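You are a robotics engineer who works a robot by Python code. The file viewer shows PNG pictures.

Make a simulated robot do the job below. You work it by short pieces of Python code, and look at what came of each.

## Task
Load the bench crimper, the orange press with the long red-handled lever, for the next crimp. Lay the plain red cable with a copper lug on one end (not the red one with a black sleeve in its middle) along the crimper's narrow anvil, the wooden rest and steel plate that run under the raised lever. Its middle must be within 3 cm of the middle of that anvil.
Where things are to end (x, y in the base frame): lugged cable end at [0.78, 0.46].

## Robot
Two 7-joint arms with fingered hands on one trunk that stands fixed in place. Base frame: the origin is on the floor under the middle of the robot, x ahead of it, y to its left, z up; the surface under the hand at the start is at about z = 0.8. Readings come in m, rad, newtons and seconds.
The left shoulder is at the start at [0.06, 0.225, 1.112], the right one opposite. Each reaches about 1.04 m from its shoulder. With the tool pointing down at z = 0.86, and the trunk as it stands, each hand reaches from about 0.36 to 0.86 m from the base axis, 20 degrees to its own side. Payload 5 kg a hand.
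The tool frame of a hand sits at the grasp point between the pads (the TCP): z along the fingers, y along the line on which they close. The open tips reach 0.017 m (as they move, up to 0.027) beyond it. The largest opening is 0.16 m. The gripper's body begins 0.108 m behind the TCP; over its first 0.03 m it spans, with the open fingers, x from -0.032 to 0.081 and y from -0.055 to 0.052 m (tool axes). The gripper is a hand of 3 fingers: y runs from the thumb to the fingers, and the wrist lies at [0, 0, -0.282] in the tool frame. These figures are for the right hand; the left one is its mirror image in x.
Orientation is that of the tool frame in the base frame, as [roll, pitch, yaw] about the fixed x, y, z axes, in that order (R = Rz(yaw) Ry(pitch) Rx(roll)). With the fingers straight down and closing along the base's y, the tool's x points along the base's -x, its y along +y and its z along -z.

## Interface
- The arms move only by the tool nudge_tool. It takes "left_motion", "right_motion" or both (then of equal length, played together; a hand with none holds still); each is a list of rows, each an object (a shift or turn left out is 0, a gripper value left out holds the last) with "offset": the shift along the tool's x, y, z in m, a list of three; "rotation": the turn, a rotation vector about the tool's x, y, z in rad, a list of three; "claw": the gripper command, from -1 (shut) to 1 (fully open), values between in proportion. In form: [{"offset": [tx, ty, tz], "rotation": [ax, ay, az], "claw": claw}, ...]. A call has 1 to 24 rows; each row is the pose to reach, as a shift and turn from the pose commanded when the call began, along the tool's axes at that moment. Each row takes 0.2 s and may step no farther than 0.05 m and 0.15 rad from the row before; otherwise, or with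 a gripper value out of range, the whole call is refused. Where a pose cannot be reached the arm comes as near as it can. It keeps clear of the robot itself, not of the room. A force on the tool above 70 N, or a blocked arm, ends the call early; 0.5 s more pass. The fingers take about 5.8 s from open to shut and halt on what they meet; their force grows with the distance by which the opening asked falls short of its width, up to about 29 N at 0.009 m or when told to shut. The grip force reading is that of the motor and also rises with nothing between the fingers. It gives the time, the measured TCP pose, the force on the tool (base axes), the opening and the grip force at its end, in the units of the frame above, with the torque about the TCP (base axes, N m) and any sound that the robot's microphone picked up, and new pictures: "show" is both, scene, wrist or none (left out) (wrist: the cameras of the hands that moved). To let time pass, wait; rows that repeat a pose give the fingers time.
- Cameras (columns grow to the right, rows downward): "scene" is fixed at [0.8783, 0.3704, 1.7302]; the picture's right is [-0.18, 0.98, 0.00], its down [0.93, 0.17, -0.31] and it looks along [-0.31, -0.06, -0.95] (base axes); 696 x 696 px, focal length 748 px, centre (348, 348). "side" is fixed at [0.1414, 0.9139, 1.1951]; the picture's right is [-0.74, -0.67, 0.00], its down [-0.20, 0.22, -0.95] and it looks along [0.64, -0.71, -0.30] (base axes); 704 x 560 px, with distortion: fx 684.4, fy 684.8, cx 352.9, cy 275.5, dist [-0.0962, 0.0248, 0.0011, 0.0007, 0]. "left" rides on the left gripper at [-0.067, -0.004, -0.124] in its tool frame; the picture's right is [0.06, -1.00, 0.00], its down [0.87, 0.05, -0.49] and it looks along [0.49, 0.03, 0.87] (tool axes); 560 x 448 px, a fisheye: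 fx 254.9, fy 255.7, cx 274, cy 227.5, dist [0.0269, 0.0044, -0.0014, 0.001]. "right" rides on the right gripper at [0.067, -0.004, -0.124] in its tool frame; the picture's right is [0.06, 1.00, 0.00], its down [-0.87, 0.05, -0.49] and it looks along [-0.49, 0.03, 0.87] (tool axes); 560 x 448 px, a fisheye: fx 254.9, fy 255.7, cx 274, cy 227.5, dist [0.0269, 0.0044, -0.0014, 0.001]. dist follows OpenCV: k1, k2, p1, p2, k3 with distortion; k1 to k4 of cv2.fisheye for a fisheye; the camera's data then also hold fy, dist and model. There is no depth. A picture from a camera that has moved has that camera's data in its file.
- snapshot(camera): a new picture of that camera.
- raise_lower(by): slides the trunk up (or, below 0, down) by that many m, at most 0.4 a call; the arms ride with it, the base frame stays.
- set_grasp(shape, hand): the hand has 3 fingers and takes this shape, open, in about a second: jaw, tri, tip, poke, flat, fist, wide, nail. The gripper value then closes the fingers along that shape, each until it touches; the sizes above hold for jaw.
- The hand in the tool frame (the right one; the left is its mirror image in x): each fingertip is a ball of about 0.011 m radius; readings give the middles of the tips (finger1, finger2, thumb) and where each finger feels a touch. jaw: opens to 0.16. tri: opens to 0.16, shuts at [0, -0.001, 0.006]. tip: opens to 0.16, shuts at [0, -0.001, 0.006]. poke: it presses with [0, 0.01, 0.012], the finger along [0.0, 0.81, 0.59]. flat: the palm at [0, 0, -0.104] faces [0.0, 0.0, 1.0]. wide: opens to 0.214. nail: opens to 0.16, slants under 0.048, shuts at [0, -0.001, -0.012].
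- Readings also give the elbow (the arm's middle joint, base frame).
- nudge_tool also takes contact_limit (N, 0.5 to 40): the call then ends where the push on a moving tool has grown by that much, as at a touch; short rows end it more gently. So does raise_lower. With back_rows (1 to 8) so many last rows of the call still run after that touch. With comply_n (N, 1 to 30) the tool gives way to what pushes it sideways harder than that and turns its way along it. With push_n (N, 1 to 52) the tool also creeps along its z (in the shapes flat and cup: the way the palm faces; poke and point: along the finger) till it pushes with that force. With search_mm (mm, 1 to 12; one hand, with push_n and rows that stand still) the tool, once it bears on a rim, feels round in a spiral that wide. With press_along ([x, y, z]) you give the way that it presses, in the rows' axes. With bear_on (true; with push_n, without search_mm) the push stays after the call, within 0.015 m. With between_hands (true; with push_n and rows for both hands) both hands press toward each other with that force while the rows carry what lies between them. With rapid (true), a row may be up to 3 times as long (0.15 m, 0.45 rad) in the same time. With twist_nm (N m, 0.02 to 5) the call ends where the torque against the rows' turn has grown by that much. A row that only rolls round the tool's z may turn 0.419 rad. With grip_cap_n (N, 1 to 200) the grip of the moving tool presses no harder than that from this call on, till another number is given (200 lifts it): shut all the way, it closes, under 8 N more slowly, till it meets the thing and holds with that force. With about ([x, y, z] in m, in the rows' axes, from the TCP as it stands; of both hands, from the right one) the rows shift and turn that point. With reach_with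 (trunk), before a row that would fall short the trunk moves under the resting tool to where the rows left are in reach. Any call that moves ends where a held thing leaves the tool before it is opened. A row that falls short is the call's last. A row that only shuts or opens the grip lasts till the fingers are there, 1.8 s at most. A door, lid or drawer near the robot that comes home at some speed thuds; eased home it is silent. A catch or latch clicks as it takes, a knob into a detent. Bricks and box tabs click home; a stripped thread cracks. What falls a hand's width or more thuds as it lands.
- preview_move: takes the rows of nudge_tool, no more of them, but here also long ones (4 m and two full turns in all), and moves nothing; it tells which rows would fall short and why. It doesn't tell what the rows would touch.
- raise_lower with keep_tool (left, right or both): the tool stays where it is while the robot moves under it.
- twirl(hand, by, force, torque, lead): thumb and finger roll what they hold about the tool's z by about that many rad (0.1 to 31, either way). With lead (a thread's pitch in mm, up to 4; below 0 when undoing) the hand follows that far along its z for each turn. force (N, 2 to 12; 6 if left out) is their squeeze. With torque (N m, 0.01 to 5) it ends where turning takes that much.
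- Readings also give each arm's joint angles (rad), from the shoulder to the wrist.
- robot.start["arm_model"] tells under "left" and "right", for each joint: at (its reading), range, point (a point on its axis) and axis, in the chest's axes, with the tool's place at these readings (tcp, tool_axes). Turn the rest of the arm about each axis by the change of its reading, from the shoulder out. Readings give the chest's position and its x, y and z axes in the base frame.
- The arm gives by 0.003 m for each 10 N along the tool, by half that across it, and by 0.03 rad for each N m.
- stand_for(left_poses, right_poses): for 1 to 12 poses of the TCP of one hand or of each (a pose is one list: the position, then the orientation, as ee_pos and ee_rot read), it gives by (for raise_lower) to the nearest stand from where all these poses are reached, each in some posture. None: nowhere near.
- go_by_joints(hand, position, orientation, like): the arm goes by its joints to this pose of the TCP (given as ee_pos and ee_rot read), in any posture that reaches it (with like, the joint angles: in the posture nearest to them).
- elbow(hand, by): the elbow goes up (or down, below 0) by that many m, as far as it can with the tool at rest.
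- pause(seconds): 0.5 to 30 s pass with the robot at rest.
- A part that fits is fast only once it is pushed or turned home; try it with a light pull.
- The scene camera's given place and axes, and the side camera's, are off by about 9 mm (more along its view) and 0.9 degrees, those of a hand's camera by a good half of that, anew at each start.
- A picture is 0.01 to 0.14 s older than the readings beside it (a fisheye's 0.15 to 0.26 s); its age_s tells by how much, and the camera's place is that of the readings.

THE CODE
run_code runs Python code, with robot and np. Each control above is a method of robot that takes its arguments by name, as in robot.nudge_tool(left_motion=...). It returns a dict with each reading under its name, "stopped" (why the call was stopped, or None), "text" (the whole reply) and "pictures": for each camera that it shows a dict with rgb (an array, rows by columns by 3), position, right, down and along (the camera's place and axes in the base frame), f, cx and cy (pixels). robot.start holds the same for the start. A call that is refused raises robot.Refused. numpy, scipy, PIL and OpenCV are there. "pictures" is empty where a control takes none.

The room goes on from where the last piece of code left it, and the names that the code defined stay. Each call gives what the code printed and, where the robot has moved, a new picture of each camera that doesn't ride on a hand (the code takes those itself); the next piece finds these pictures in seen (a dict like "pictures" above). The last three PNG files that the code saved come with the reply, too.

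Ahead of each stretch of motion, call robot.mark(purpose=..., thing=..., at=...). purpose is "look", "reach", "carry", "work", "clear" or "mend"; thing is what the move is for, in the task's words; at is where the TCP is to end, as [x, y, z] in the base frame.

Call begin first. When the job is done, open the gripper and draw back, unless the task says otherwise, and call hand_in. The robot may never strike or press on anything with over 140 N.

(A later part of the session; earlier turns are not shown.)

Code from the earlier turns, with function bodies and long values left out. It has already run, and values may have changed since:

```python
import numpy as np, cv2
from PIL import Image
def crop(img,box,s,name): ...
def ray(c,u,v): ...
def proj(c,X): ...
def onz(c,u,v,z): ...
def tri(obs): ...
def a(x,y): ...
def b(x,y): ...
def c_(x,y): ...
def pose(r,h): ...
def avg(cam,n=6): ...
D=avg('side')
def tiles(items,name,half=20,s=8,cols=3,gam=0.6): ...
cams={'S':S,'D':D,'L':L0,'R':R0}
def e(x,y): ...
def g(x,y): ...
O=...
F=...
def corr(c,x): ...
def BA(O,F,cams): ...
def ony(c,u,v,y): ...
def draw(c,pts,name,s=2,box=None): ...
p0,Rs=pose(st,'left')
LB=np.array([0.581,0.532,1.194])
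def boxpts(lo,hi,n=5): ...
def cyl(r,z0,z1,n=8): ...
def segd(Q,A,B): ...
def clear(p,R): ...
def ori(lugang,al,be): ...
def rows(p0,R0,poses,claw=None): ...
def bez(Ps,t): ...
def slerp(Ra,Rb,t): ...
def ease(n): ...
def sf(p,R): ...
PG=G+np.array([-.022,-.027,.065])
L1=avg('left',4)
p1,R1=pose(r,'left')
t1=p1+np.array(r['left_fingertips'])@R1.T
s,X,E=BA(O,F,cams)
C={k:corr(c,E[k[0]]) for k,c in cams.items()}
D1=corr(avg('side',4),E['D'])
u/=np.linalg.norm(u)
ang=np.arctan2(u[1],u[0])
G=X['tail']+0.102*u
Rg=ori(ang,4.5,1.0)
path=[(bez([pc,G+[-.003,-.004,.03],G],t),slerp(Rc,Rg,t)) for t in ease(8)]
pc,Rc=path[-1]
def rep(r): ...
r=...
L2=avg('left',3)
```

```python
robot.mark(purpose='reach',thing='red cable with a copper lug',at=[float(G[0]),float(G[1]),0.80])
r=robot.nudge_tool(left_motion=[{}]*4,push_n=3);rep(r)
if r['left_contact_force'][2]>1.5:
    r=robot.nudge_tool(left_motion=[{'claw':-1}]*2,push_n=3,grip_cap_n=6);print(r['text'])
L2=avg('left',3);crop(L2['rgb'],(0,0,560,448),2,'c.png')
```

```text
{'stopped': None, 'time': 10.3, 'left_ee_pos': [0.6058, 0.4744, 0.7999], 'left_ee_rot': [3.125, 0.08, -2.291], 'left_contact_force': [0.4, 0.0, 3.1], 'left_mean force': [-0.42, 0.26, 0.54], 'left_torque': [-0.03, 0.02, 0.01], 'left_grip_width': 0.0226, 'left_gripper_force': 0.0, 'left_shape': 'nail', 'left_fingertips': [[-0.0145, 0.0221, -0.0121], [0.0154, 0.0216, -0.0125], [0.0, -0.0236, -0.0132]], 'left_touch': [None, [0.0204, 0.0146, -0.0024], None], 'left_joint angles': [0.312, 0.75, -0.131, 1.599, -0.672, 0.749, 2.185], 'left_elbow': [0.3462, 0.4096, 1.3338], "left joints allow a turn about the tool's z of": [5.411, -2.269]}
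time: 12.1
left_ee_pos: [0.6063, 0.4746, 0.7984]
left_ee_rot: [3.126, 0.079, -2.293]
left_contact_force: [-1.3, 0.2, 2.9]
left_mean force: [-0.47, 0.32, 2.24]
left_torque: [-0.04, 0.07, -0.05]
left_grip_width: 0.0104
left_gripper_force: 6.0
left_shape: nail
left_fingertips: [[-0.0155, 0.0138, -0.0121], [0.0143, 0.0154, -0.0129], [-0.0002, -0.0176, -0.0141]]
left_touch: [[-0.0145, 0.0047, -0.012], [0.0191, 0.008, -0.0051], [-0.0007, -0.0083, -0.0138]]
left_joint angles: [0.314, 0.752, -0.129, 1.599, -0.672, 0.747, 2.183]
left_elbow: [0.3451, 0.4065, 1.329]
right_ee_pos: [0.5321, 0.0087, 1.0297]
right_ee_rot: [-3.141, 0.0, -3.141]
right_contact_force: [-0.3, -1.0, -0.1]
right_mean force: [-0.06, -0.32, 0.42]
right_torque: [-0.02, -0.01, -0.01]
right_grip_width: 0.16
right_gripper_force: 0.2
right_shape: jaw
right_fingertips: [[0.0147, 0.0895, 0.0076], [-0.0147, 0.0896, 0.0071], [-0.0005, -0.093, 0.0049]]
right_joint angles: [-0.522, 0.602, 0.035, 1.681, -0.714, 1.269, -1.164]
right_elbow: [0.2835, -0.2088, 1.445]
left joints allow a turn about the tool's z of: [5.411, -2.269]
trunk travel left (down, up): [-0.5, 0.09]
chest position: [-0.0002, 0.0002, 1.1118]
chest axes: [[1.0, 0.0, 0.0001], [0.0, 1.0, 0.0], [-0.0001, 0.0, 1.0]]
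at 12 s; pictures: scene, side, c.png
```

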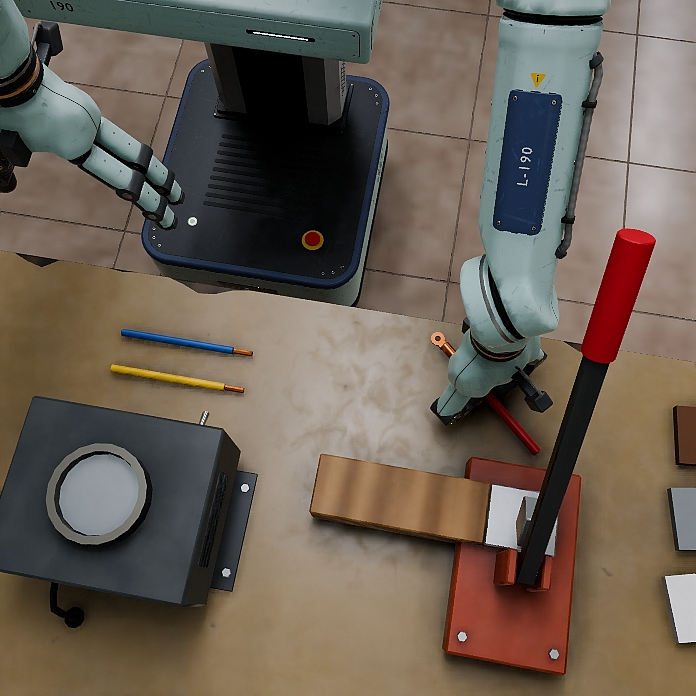

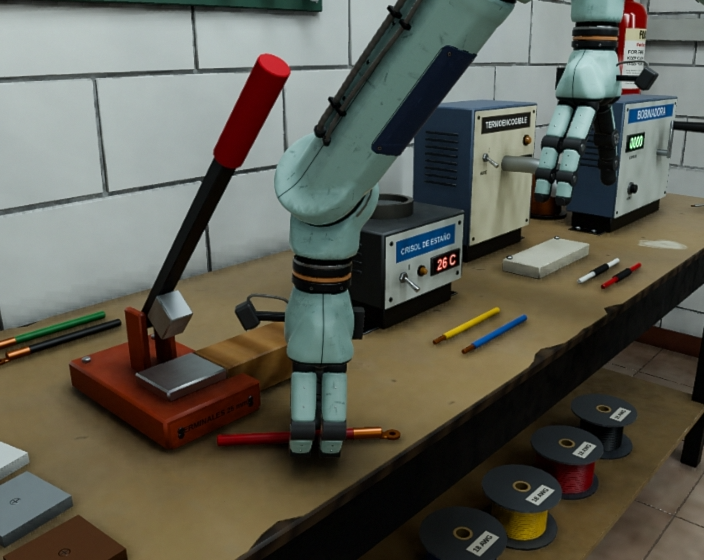

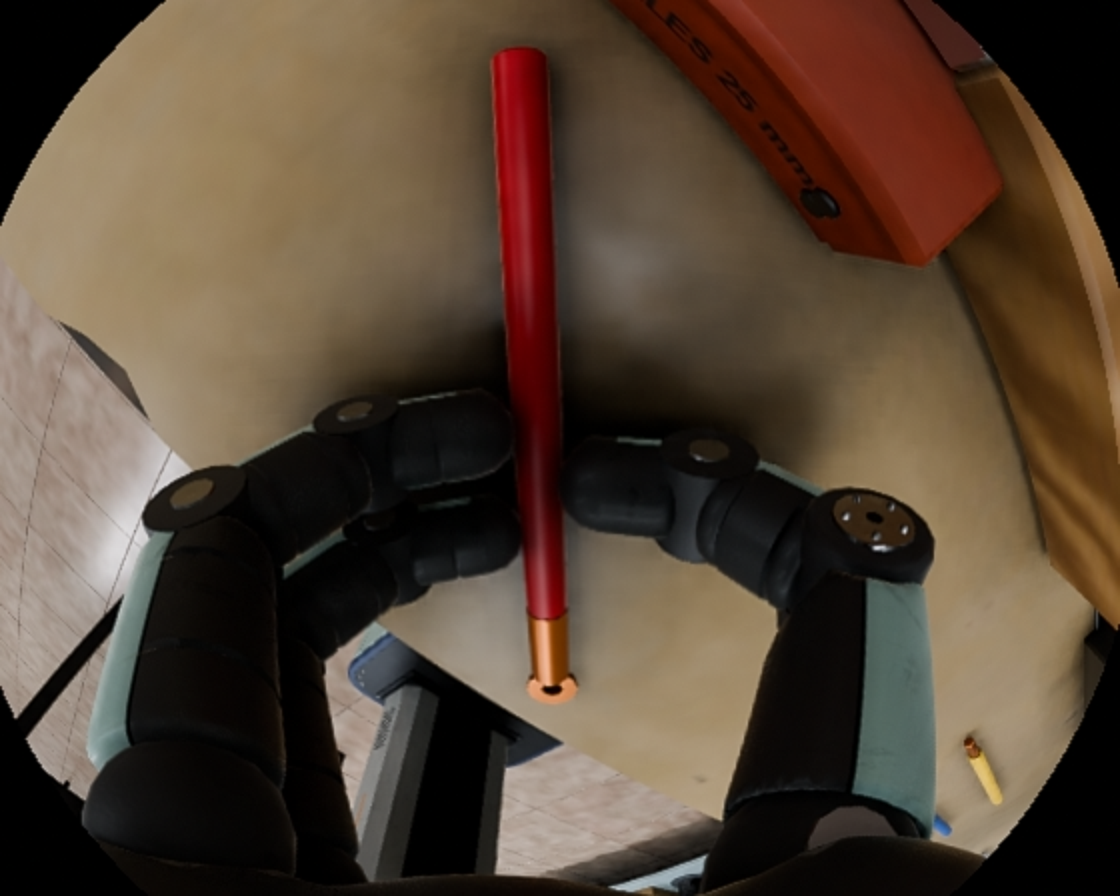

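```python
pc=G+0.0095*Rg[:,2];Rc=Rg
U=np.array([0.603,0.432,0.868])
path=[(bez([pc,pc+[0,0,.035],U],t),Rg) for t in ease(12)]
print([min(clear(p,R).values()) for p,R in path])
robot.mark(purpose='carry',thing='red cable with a copper lug',at=[0.768,0.442,0.853])
r=robot.nudge_tool(left_motion=rows(pc,Rc,path));pc,Rc=path[-1];rep(r)
L3=avg('left',3);crop(L3['rgb'],(0,0,560,448),2,'c.png')
D3=corr(avg('side',4),E['D']);crop(D3['rgb'],(190,300,440,460),4,'b.png')
```

```text
[0.029, 0.028, 0.027, 0.028, 0.03, 0.033, 0.037, 0.037, 0.038, 0.039, 0.04, 0.041]
{'stopped': None, 'time': 14.8, 'left_ee_pos': [0.6022, 0.4332, 0.8662], 'left_ee_rot': [3.125, 0.08, -2.292], 'left_contact_force': [-0.4, -0.6, 0.3], 'left_torque': [0.01, -0.01, -0.01], 'left_grip_width': 0.0096, 'left_gripper_force': 6.5, 'left_shape': 'nail', 'left_fingertips': [[-0.0155, 0.0138, -0.0121], [0.0152, 0.0142, -0.0128], [-0.0002, -0.0176, -0.0141]], 'left_touch': [[-0.0145, 0.0053, -0.0122], [0.0147, 0.0047, -0.0115], [0.0004, -0.0076, -0.0133]], 'left_joint angles': [0.194, 0.625, -0.15, 1.677, -0.681, 0.841, 2.215], 'left_elbow': [0.3186, 0.3786, 1.3779], "left joints allow a turn about the tool's z of": [5.411, -2.967]}
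at 15 s; pictures: scene, side, c.png, b.png
```

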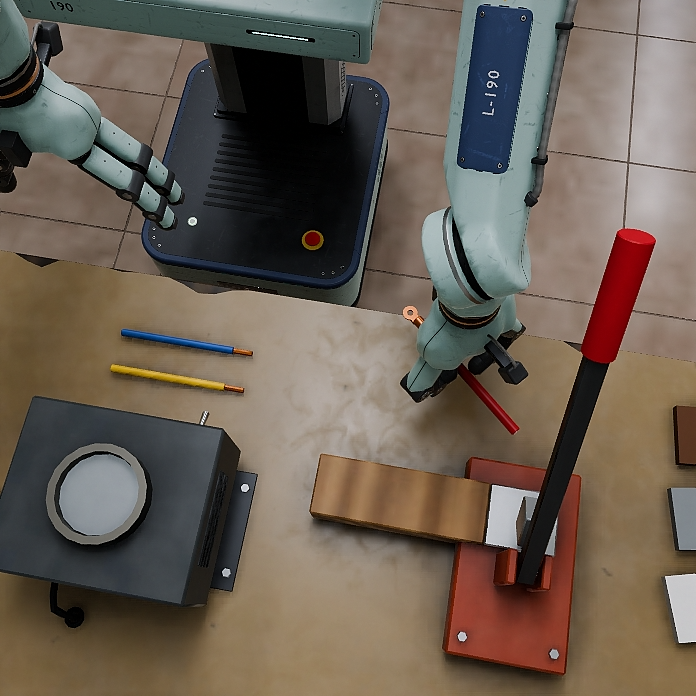

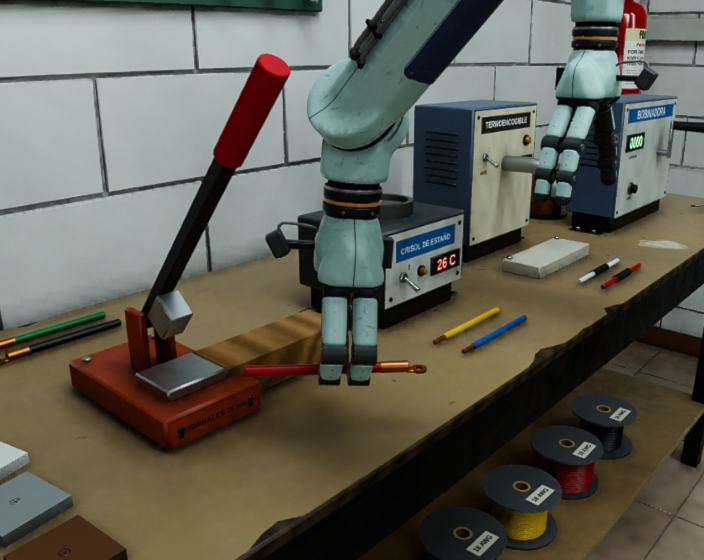

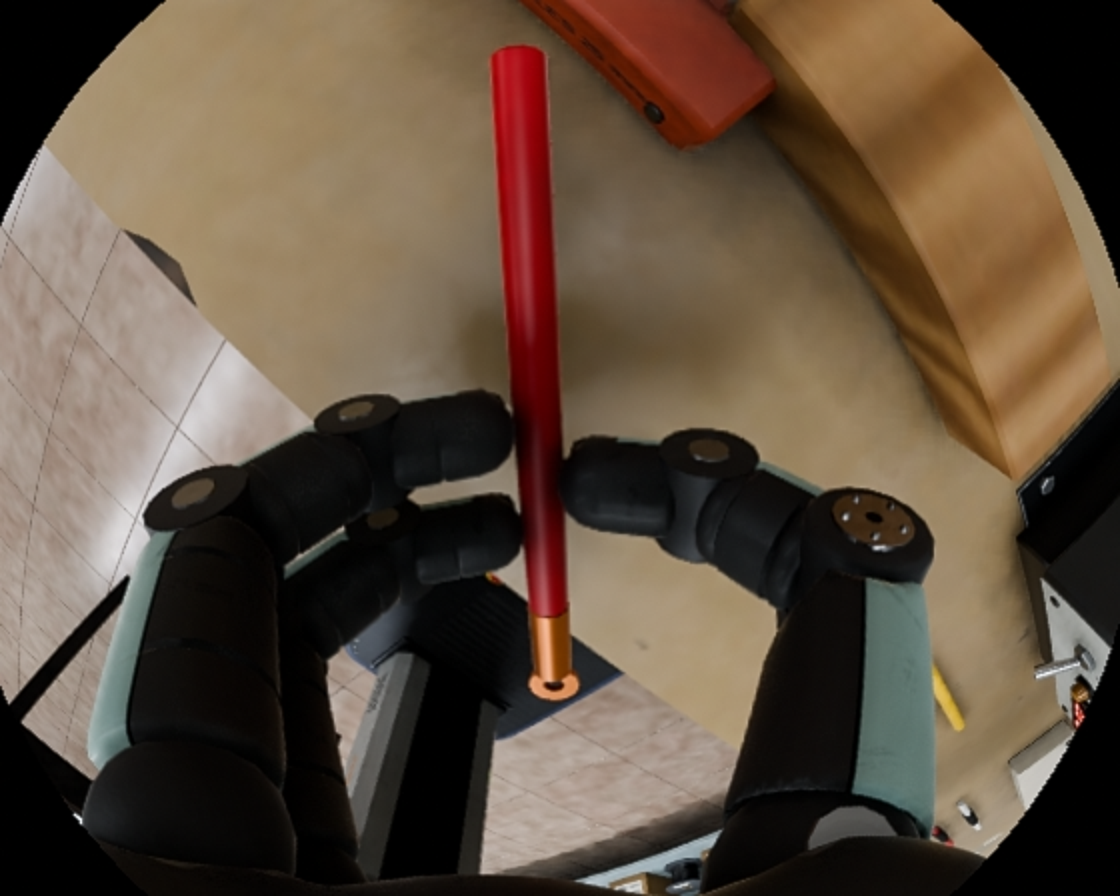

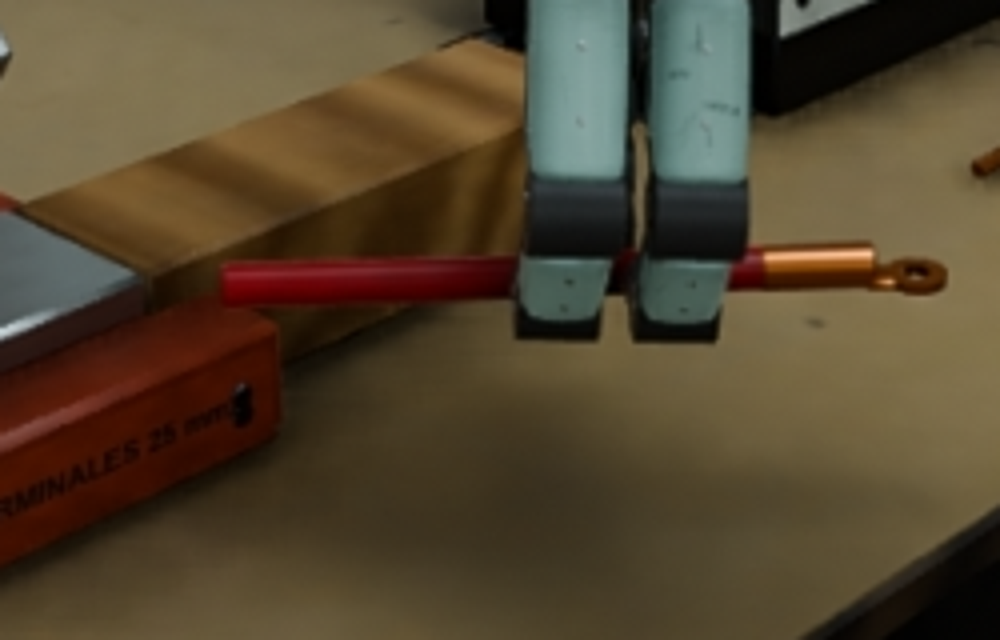

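```python
S3=corr(avg('scene',4),E['S']);L3c=corr(L3,E['L']);p3,R3=pose(r,'left')
def h(x,y):return (190+(x+.5)/4-.5,300+(y+.5)/4-.5)
inh={}
for n,o in {'ring':[(S3,410.5,313),(D3,*h(917,272)),(L3c,*c_(554,684))],'joint':[(D3,*h(765,268)),(L3c,*c_(550,610))],'tail':[(S3,515,431),(D3,*h(223,285)),(L3c,*c_(518,56))]}.items():
    Xn,e_=tri(o);inh[n]=R3.T@(Xn-p3);print(n,Xn,e_,inh[n])
d=inh['joint']-inh['tail'];print(np.degrees(d[1:]/d[0]))
am=robot.start['arm_model']['left']
A=np.array([0.765,0.412,0.868]);a0=ang+2*np.pi
path=[(bez([pc,(.64,.395,.874),(.74,.385,.872),A],t),ori(a0+(np.pi/2-a0)*t,4.5-1.0*t,1+5*t)) for t in ease(24)]
for p,R in path[1::2]: print(p,min(clear(p,R).values()),p+R@inh['tail'],p+R@inh['ring'])
print(robot.preview_move(left_motion=rows(pc,Rc,path))['text'])
```

```text
ring [0.5445 0.3666 0.8696] [0.0015, 0.0011, 0.0018] [ 0.0876 -0.0005 -0.0105]
joint [0.572  0.3964 0.8731] [0.0021, 0.0021] [ 0.0469 -0.0015 -0.0107]
tail [0.6709 0.5074 0.8739] [0.0005, 0.0007, 0.001] [-0.1014 -0.0026  0.0004]
[ 0.4191 -4.2926]
[0.6076 0.4278 0.8687] 0.04 [0.6828 0.4954 0.8761] [0.544  0.3668 0.8723]
[0.6161 0.4215 0.8696] 0.044 [0.7008 0.4769 0.8769] [0.544  0.3709 0.8733]
[0.629  0.4144 0.8705] 0.061 [0.723  0.4517 0.8777] [0.5483 0.379  0.8744]
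[0.6461 0.4074 0.8713] 0.066 [0.7463 0.4217 0.8783] [0.5594 0.3918 0.8753]
[0.6665 0.4017 0.8717] 0.071 [0.767  0.3899 0.8785] [0.5787 0.4088 0.8759]
[0.6885 0.398  0.8718] 0.068 [0.7822 0.3597 0.8783] [0.6058 0.4283 0.876 ]
[0.71   0.3967 0.8714] 0.058 [0.79   0.3347 0.8777] [0.6384 0.4479 0.8759]
[0.7291 0.3978 0.8708] 0.057 [0.7906 0.3173 0.8769] [0.6729 0.4656 0.8754]
[0.7444 0.4008 0.87  ] 0.059 [0.7853 0.3082 0.8759] [0.7055 0.4798 0.8747]
[0.7552 0.4049 0.8692] 0.057 [0.7769 0.306  0.8749] [0.7327 0.49   0.874 ]
[0.7618 0.409  0.8685] 0.053 [0.7681 0.308  0.874 ] [0.7525 0.4966 0.8734]
[0.765 0.412 0.868] 0.048 [0.7618 0.3108 0.8735] [0.764  0.5001 0.873 ]
every row is in reach
left fingertips at the last pose, as now bent (base frame): [[0.777, 0.399, 0.882], [0.777, 0.429, 0.88], [0.745, 0.414, 0.88]]
at 15 s; pictures: scene, side
```

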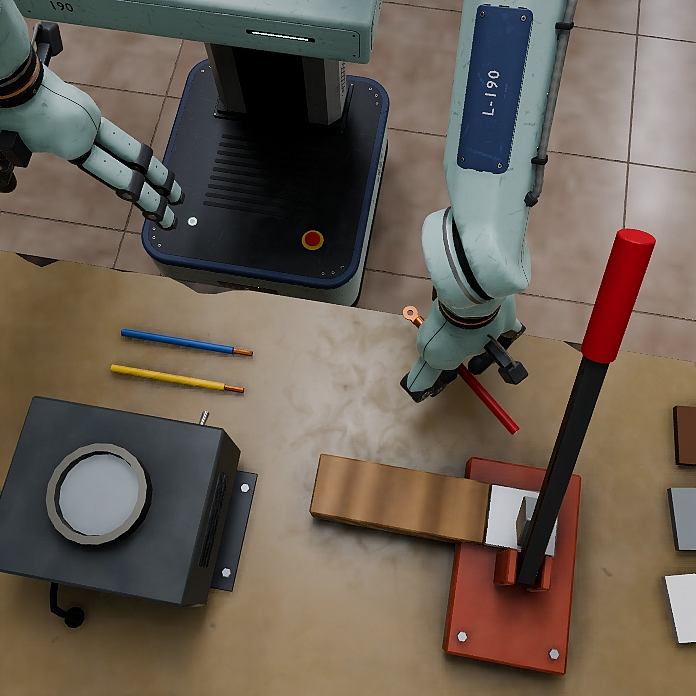

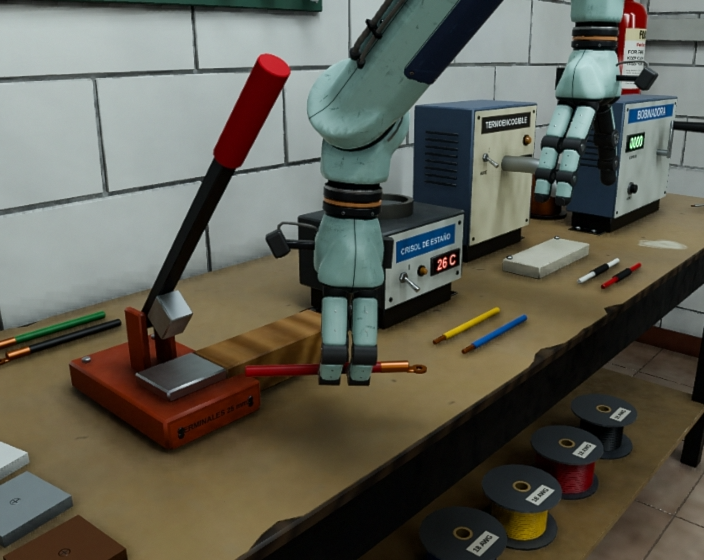

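```python
A=np.array([0.767,0.414,0.868])
path=[(bez([pc,(.64,.395,.877),(.745,.385,.874),A],t),ori(a0+(np.pi/2-a0)*t,4.5-0.3*t,1+4.5*t)) for t in ease(24)]
robot.mark(purpose='carry',thing='red cable with a copper lug',at=[0.770,0.444,0.853])
r=robot.nudge_tool(left_motion=rows(pc,Rc,path));pc,Rc=path[-1];print(r['text'])
L4=avg('left',3);crop(L4['rgb'],(0,0,560,448),2,'c.png')
D4=corr(avg('side',4),E['D']);crop(D4['rgb'],(100,30,400,420),3,'b.png')
```

```text
time: 18.8
left_ee_pos: [0.7416, 0.4015, 0.8713]
left_ee_rot: [3.067, 0.071, 2.124]
left_contact_force: [0.8, -0.2, -0.5]
left_torque: [0.02, -0.01, 0.02]
left_grip_width: 0.0
left_gripper_force: 4.7
left_shape: nail
left_fingertips: [[-0.0154, 0.0062, -0.0117], [0.0155, 0.0086, -0.0104], [0.0, -0.0096, -0.014]]
left_joint angles: [0.374, 0.906, 0.269, 1.14, -0.932, 1.192, 0.288]
left_elbow: [0.3776, 0.4061, 1.2776]
right_ee_pos: [0.5322, 0.0086, 1.0298]
right_ee_rot: [-3.141, 0.0, -3.141]
right_contact_force: [-0.1, 0.2, -0.4]
right_torque: [0.0, -0.02, 0.04]
right_grip_width: 0.16
right_gripper_force: 0.0
right_shape: jaw
right_fingertips: [[0.0147, 0.0895, 0.0076], [-0.0147, 0.0896, 0.0071], [-0.0005, -0.093, 0.0049]]
right_joint angles: [-0.522, 0.602, 0.035, 1.679, -0.714, 1.271, -1.164]
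right_elbow: [0.2835, -0.2088, 1.445]
left joints allow a turn about the tool's z of: [3.316, -4.014]
trunk travel left (down, up): [-0.499, 0.091]
chest position: [-0.0002, 0.0002, 1.1114]
chest axes: [[1.0, 0.0, 0.0], [0.0, 1.0, -0.0001], [0.0, 0.0001, 1.0]]
stopped in row 18 (left hand): the held thing left the tool; the commanded pose is now the measured one
at 19 s; pictures: scene, side, c.png, b.png
```

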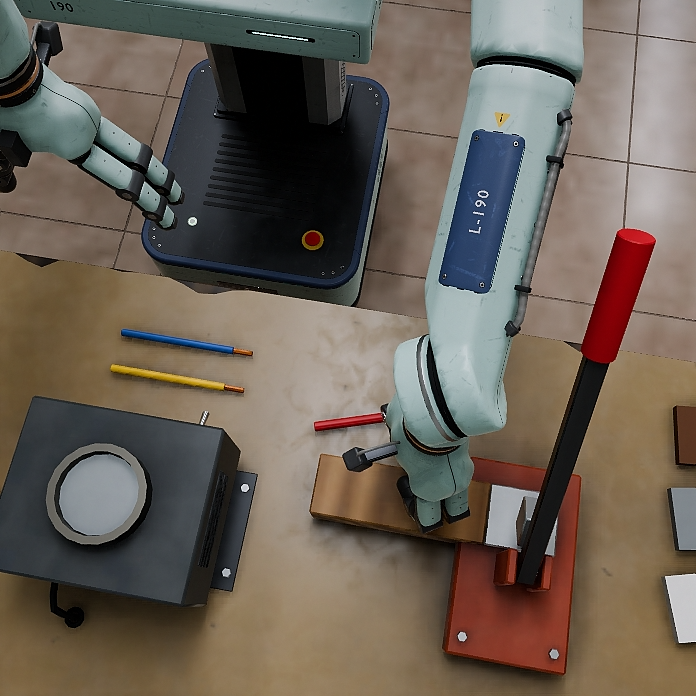

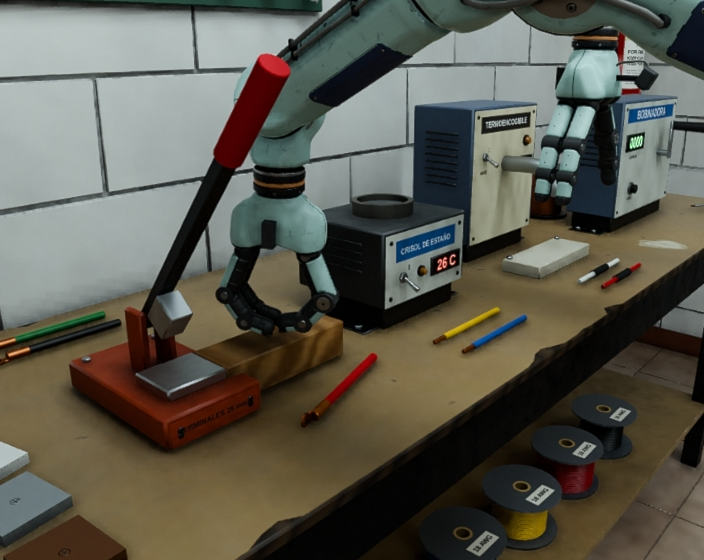

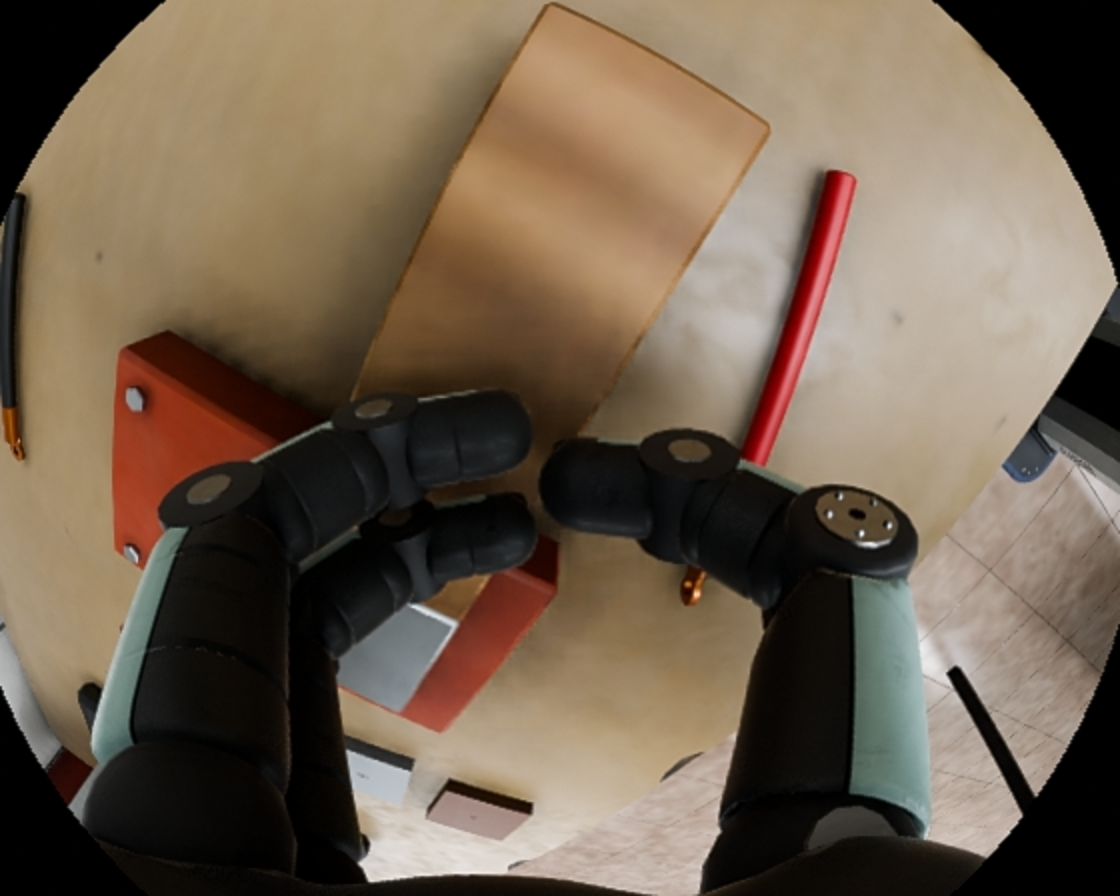

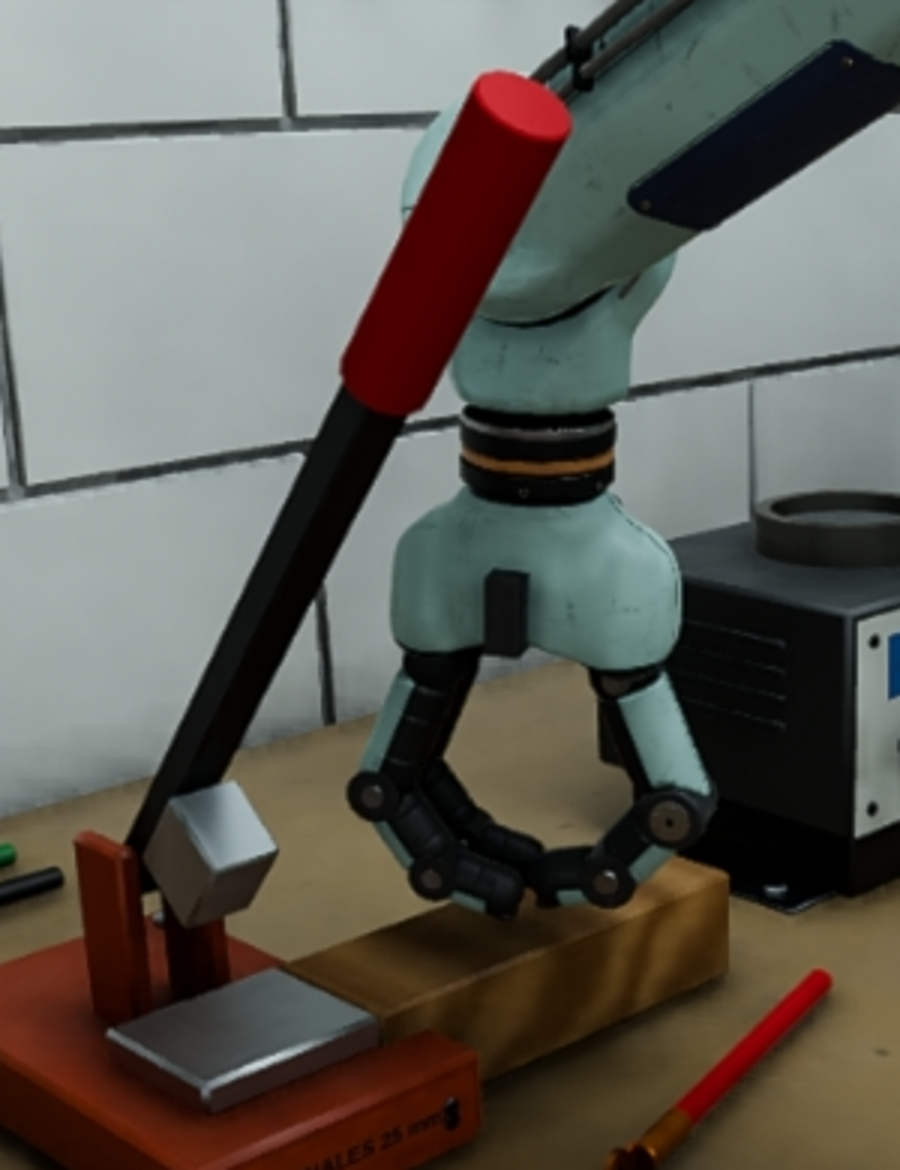

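```python
pc,Rc=pose(r,'left')
S4=corr(avg('scene',4),E['S']);L4c=corr(L4,E['L'])
crop(D4['rgb'],(280,335,400,440),8,'a.png');crop(L4['rgb'],(310,260,390,320),10,'b.png')
print(tri([(S4,315,426.5),(D4,374,356.5),(L4c,*c_(841,180))]))
for c,uv in [(S4,(315,426.5)),(S4,(383,417.5)),(D4,(374,356.5)),(D4,(327,403)),(D4,(304,423)),(L4c,c_(841,180)),(L4c,c_(755,455)),(L4c,c_(690,596))]: print(onz(c,*uv,0.8055))
dif=np.abs(D4['rgb'].astype(int)-D['rgb']).max(2);Image.fromarray(np.clip(dif*4,0,255).astype(np.uint8)).save('c.png')
```

```text
(array([0.6901, 0.2736, 0.8047]), [0.0006, 0.0007, 0.0009])
[0.6908 0.2734 0.8055]
[0.6648 0.3552 0.8055]
[0.6891 0.2738 0.8055]
[0.6449 0.4105 0.8055]
[0.6314 0.461  0.8055]
[0.6903 0.2747 0.8055]
[0.6545 0.3847 0.8055]
[0.6326 0.4606 0.8055]
at 19 s; pictures: a.png, b.png, c.png
```

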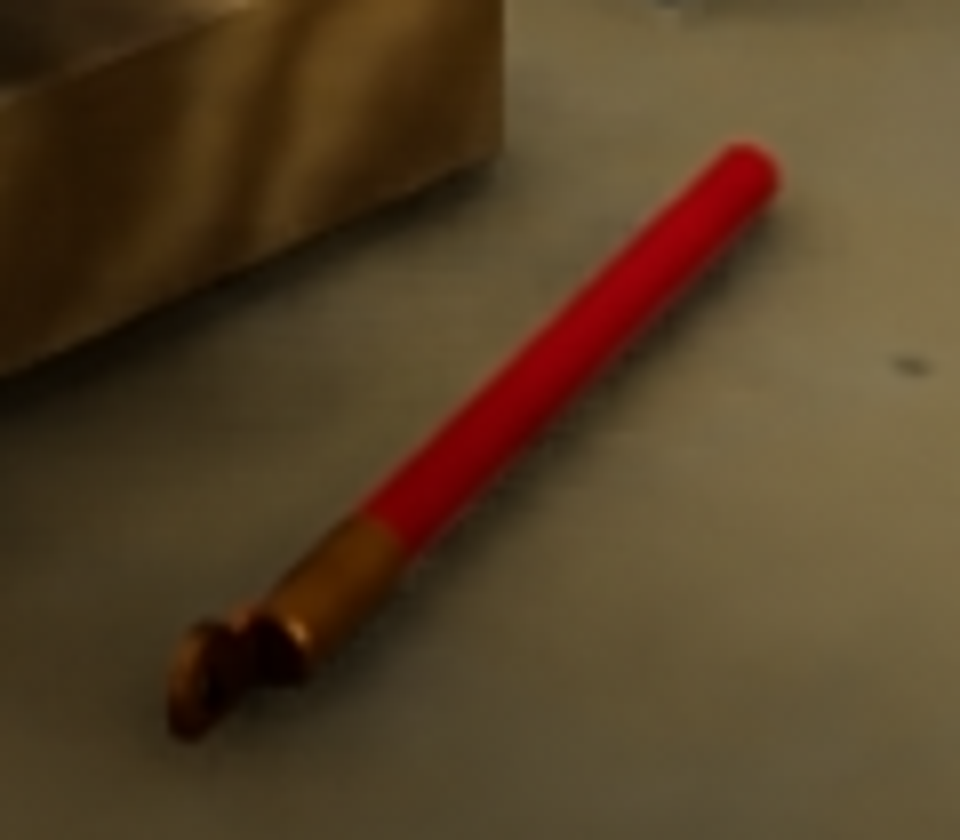

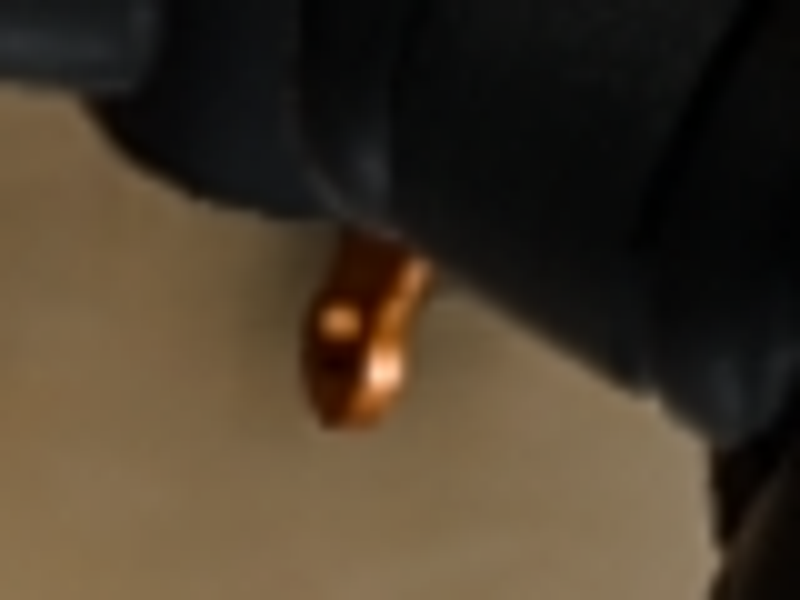

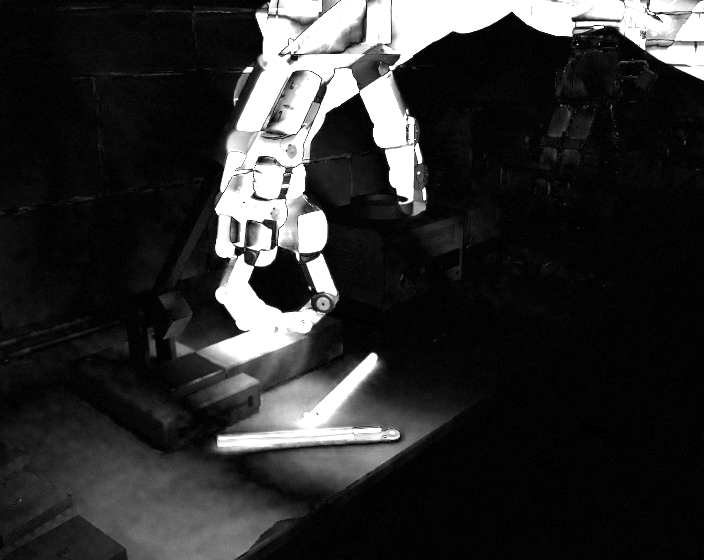

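```python
tail=np.array([0.6902,0.2738,0.8055]);u=np.array([0.6455,0.4115,0.8055])-tail;u/=np.linalg.norm(u);ang=np.arctan2(u[1],u[0]);n_=np.array([u[1],-u[0],0])
M=tail+0.104*u;print(np.degrees(ang),M,n_)
Rg=ori(ang,0,2)
W=np.array([0.71,0.39,0.90]);Rw=slerp(Rc,Rg,0.5)
robot.mark(purpose='mend',thing='red cable with a copper lug',at=[float(M[0]),float(M[1]),0.818])
path=[(bez([pc,pc+[-.008,-.003,.025],W],t),slerp(Rc,Rw,t)) for t in ease(5)]
r=robot.nudge_tool(left_motion=rows(pc,Rc,path,-0.6),grip_cap_n=200);pc,Rc=path[-1]
r=robot.set_grasp(shape='jaw',hand='left');rep(r)
PG=M+0.003*n_;PG[2]=0.855
path=[(bez([pc,(.67,.376,.905),(PG[0],PG[1],.905),PG],t),slerp(Rc,Rg,t)) for t in ease(24)]
r=robot.nudge_tool(left_motion=rows(pc,Rc,path,-0.71));pc,Rc=path[-1];rep(r)
L5=corr(avg('left',4),E['L']);crop(L5['rgb'],(0,0,560,448),2,'c.png')
D5=corr(avg('side',4),E['D']);crop(D5['rgb'],(230,220,450,450),5,'b.png')
```

```text
107.98440152113781 [0.6581 0.3727 0.8055] [0.9511 0.3088 0.    ]
{'stopped': None, 'time': 21.2, 'left_ee_pos': [0.7091, 0.389, 0.9004], 'left_ee_rot': [3.084, 0.041, 2.006], 'left_contact_force': [0.3, -0.7, -0.4], 'left_torque': [0.01, 0.02, 0.0], 'left_grip_width': 0.1547, 'left_gripper_force': 0.0, 'left_shape': 'jaw', 'left_fingertips': [[-0.0155, 0.0904, 0.0065], [0.0154, 0.09, 0.0065], [0.0006, -0.0904, 0.0054]], 'left_joint angles': [0.358, 0.81, 0.271, 1.262, -0.944, 1.222, 0.209], 'left_elbow': [0.3587, 0.4033, 1.3122]}
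{'stopped': None, 'time': 26.4, 'left_ee_pos': [0.6605, 0.3742, 0.8547], 'left_ee_rot': [3.101, -0.001, 1.886], 'left_contact_force': [0.8, -0.8, 0.0], 'left_torque': [0.0, 0.0, -0.02], 'left_grip_width': 0.0227, 'left_gripper_force': 0.0, 'left_shape': 'jaw', 'left_fingertips': [[-0.0152, 0.0216, 0.0061], [0.0153, 0.0221, 0.0055], [0.0001, -0.0244, 0.0048]], 'left_joint angles': [0.374, 0.77, 0.25, 1.496, -0.969, 1.051, 0.262], 'left_elbow': [0.3517, 0.4104, 1.325], "left joints allow a turn about the tool's z of": [3.316, -4.363]}
at 26 s; pictures: scene, side, c.png, b.png
```

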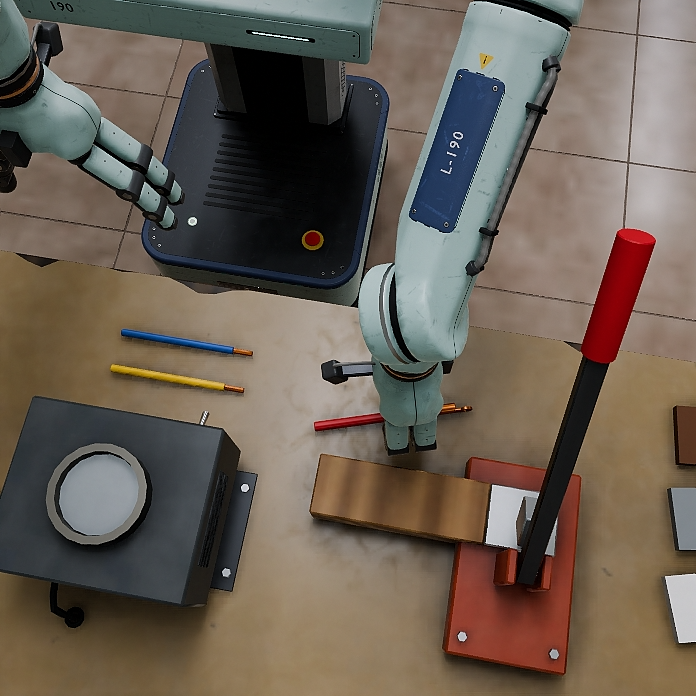

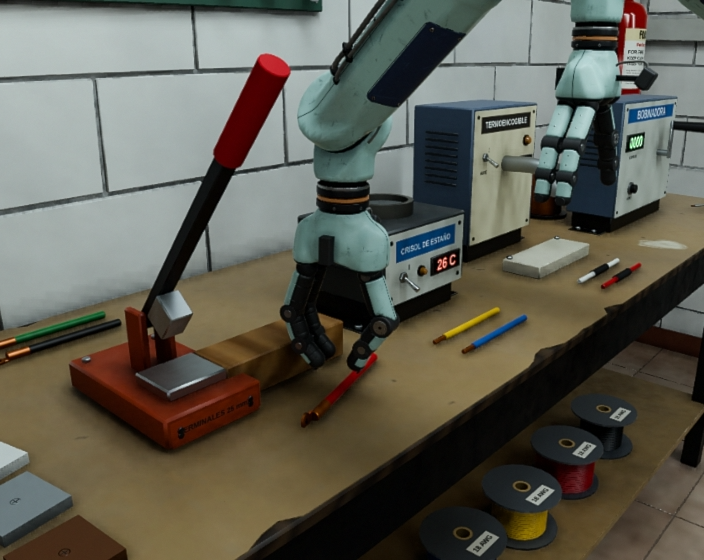

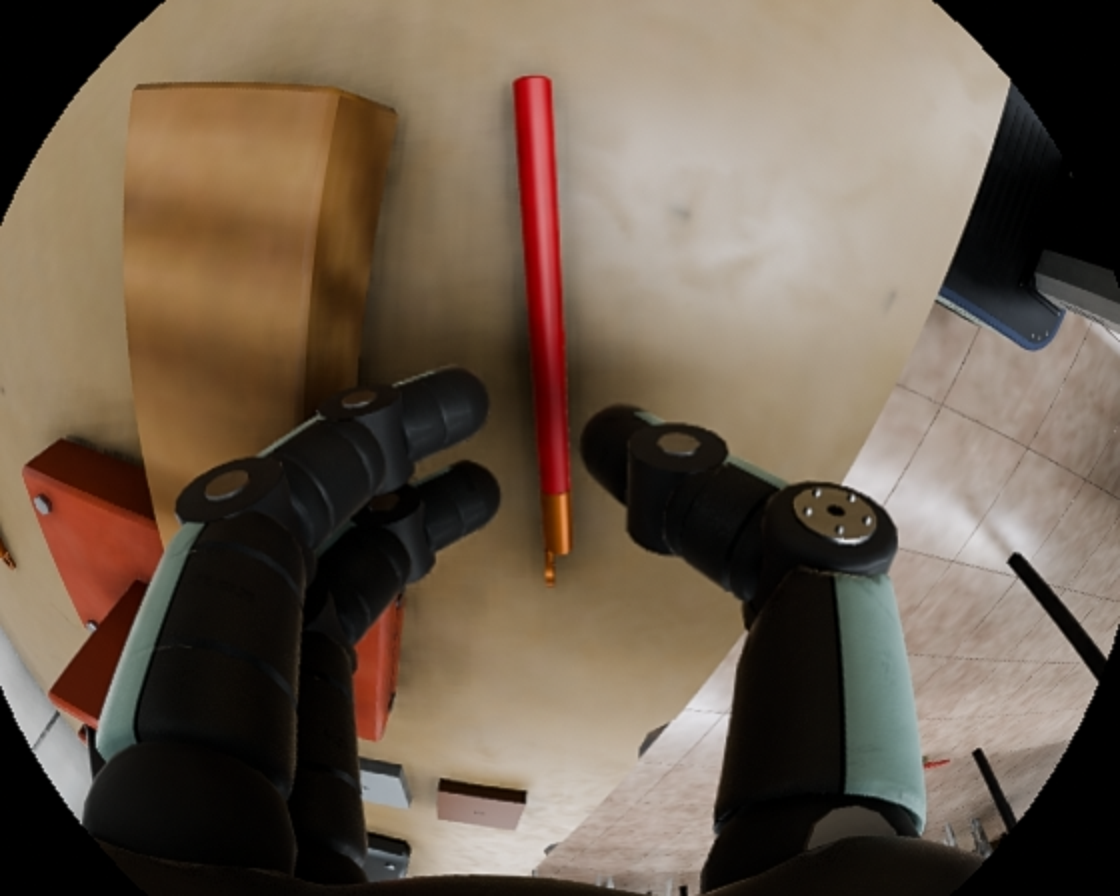

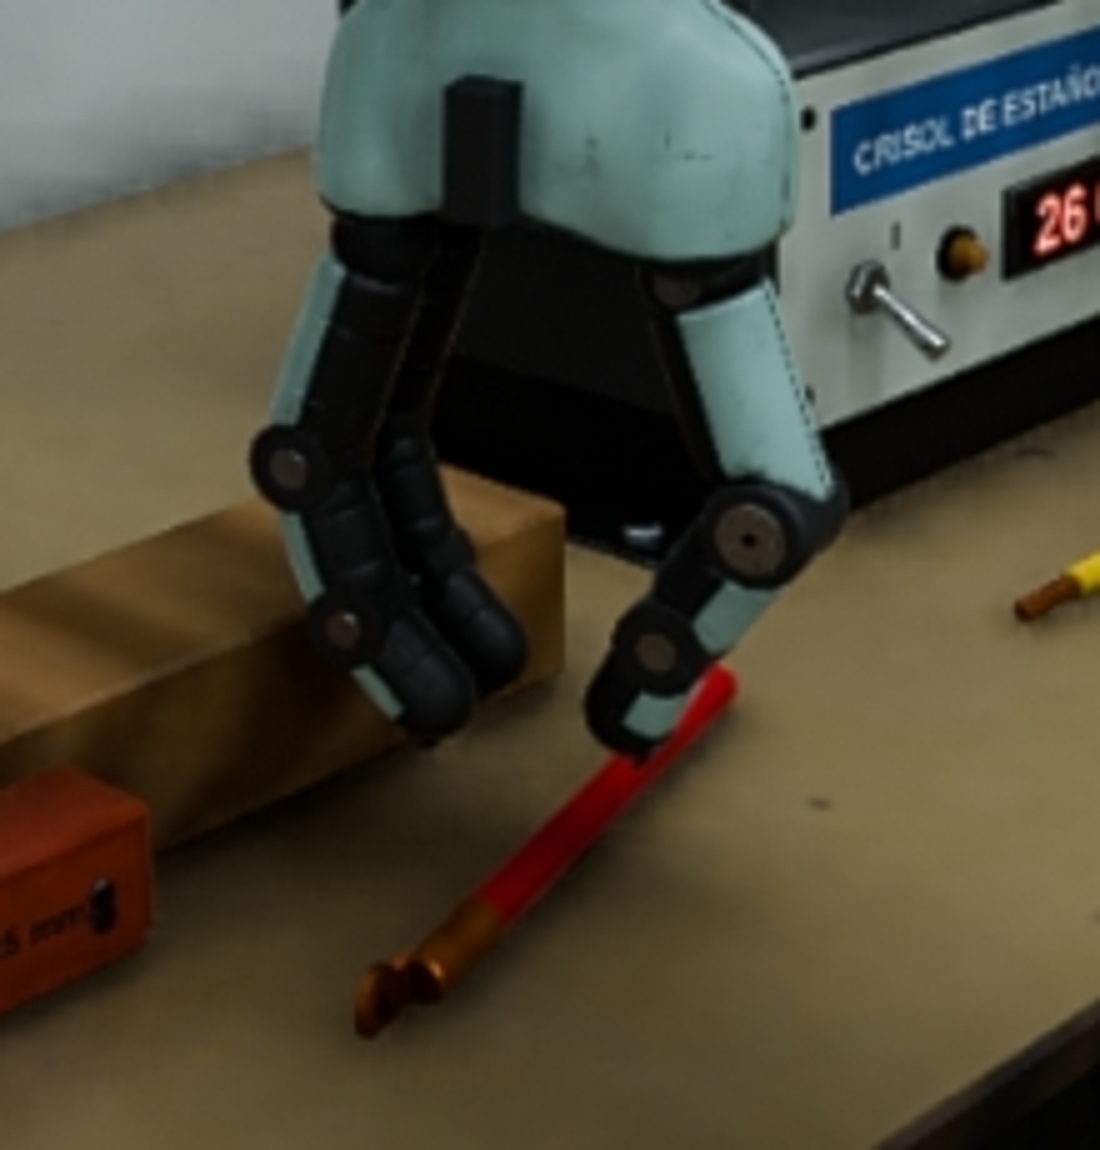

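```python
p5,R5=pose(r,'left');S5=corr(avg('scene',4),E['S'])
def k_(x,y):return (230+(x+.5)/5-.5,220+(y+.5)/5-.5)
def ontool(c,u_,v_,x):
    o,d=ray(c,u_,v_);o=R5.T@(o-p5);d=R5.T@d;return o+d*(x-o[0])/d[0]
for n,uv,x in [('pip',k_(288,468),.029),('dip',k_(341,626),.028),('pip_out',k_(250,460),.028),('mid_out',k_(295,570),.022)]: print(n,ontool(D5,*uv,x))
for n,uv,x in [('pip',c_(226,484),-.029),('dip',c_(358,398),-.028),('pip_out',c_(177,505),-.028)]: print(n,ontool(L5,*uv,x))
print(tri([(S5,315,426.5),(D5,374,356.5),(L5,*c_(532.5,83))]))
print(tri([(D5,*k_(484,912)),(L5,*c_(555.5,492))]))
print(tri([(S5,463,408.5),(D5,*k_(378,1000)),(L5,*c_(550,572))]))
print(onz(L5,*c_(532.5,83),.806),onz(L5,*c_(555.5,492),.806),onz(L5,*c_(549,370),.806))
print(onz(L5,*c_(337,88),.852),onz(L5,*c_(135,87),.852),onz(L5,*c_(306,400),.852),onz(L5,*c_(147,500),.852))
print(p5+np.array(r['left_fingertips'])@R5.T)
crop(S5['rgb'],(305,385,485,440),6,'a.png')
```

```text
pip [ 0.029   0.0544 -0.0504]
dip [ 0.028   0.0404 -0.012 ]
pip_out [ 0.028   0.0654 -0.0499]
mid_out [ 0.022   0.0564 -0.0209]
pip [-0.029   0.0519 -0.0543]
dip [-0.028   0.0386 -0.0169]
pip_out [-0.028   0.061  -0.0593]
(array([0.6903, 0.2736, 0.8048]), [0.0005, 0.0008, 0.0009])
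(array([0.6448, 0.4129, 0.8082]), [0.001, 0.001])
(array([0.6363, 0.4542, 0.8065]), [0.0021, 0.0013, 0.002])
[0.6902 0.2747 0.806 ] [0.6452 0.415  0.806 ] [0.6608 0.3663 0.806 ]
[0.7305 0.2912 0.852 ] [0.7979 0.2918 0.852 ] [0.7287 0.3755 0.852 ] [0.8019 0.4365 0.852 ]
[[0.686  0.3665 0.8495]
 [0.677  0.3957 0.8501]
 [0.6375 0.3668 0.8489]]
at 26 s; pictures: a.png
```

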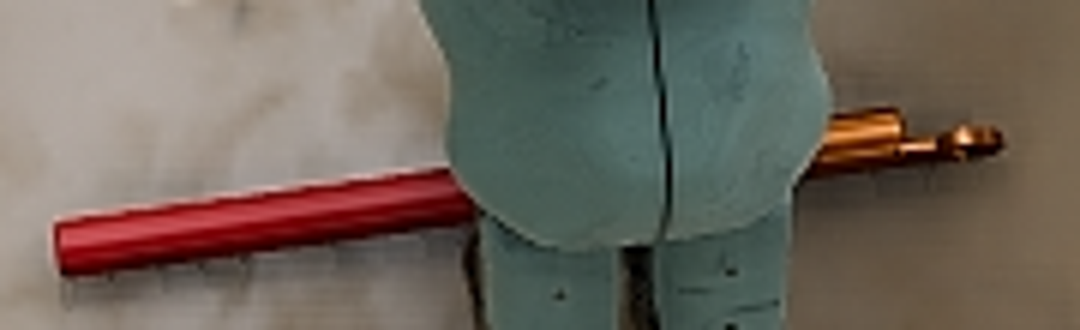

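```python
tail=np.array([0.6902,0.2742,0.8055]);u=np.array([0.6450,0.4142,0.8055])-tail;u/=np.linalg.norm(u);ang=np.arctan2(u[1],u[0]);n_=np.array([u[1],-u[0],0])
G=tail+0.107*u+0.001*n_;G[2]=0.8195
Rg=ori(ang,0,1.4)
robot.mark(purpose='mend',thing='red cable with a copper lug',at=[float(G[0]),float(G[1]),0.816])
path=[(bez([pc,G+[0,0,.015],G],t),slerp(Rc,Rg,t)) for t in ease(6)]
r=robot.nudge_tool(left_motion=rows(pc,Rc,path));pc,Rc=path[-1];rep(r)
r=robot.nudge_tool(left_motion=[{}]*5,push_n=4);rep(r)
if r['left_contact_force'][2]>1.5:
    r=robot.nudge_tool(left_motion=[{'claw':-1}]*2,push_n=4,grip_cap_n=15);rep(r)
L6=corr(avg('left',4),E['L']);crop(L6['rgb'],(0,0,560,448),2,'c.png')
D6=corr(avg('side',4),E['D']);crop(D6['rgb'],(270,320,410,450),7,'b.png')
```

```text
{'stopped': None, 'time': 27.9, 'left_ee_pos': [0.6573, 0.3757, 0.8198], 'left_ee_rot': [3.112, 0.0, 1.885], 'left_contact_force': [-0.5, 0.1, 1.1], 'left_torque': [0.01, 0.04, 0.01], 'left_grip_width': 0.0227, 'left_gripper_force': 0.1, 'left_shape': 'jaw', 'left_fingertips': [[-0.0152, 0.0216, 0.0061], [0.0153, 0.0221, 0.0055], [0.0001, -0.0244, 0.0048]], 'left_touch': [None, None, [-0.0007, -0.0263, 0.0193]], 'left_joint angles': [0.398, 0.824, 0.255, 1.496, -0.997, 1.005, 0.3], 'left_elbow': [0.3579, 0.4179, 1.3007], "left joints allow a turn about the tool's z of": [3.316, -4.189]}
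{'stopped': None, 'time': 29.3, 'left_ee_pos': [0.657, 0.3754, 0.8205], 'left_ee_rot': [3.115, 0.0, 1.885], 'left_contact_force': [0.7, -0.4, 5.0], 'left_mean force': [-0.75, 0.05, 3.16], 'left_torque': [-0.05, 0.12, -0.03], 'left_grip_width': 0.0228, 'left_gripper_force': 0.1, 'left_shape': 'jaw', 'left_fingertips': [[-0.0152, 0.0216, 0.0061], [0.0153, 0.0221, 0.0055], [-0.0004, -0.0221, 0.0057]], 'left_touch': [None, None, [-0.0016, -0.0261, 0.0187]], 'left_joint angles': [0.398, 0.827, 0.255, 1.492, -0.995, 1.011, 0.295], 'left_elbow': [0.3584, 0.4148, 1.3001], "left joints allow a turn about the tool's z of": [3.316, -4.189]}
{'stopped': None, 'time': 30.8, 'left_ee_pos': [0.6572, 0.3754, 0.819], 'left_ee_rot': [3.114, -0.002, 1.883], 'left_contact_force': [-1.4, 0.3, 2.1], 'left_mean force': [-0.56, -0.15, 1.88], 'left_torque': [0.01, 0.08, 0.01], 'left_grip_width': 0.0102, 'left_gripper_force': 14.9, 'left_shape': 'jaw', 'left_fingertips': [[-0.0152, 0.0145, 0.006], [0.015, 0.0137, 0.0055], [-0.0004, -0.0164, 0.0045]], 'left_touch': [[-0.015, 0.0062, 0.0054], [0.0156, 0.0069, 0.0058], [-0.0006, -0.0095, 0.0079]], 'left_joint angles': [0.398, 0.827, 0.253, 1.492, -0.995, 1.009, 0.297], 'left_elbow': [0.3584, 0.4148, 1.3001], "left joints allow a turn about the tool's z of": [3.316, -4.189]}
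at 31 s; pictures: scene, side, c.png, b.png
```

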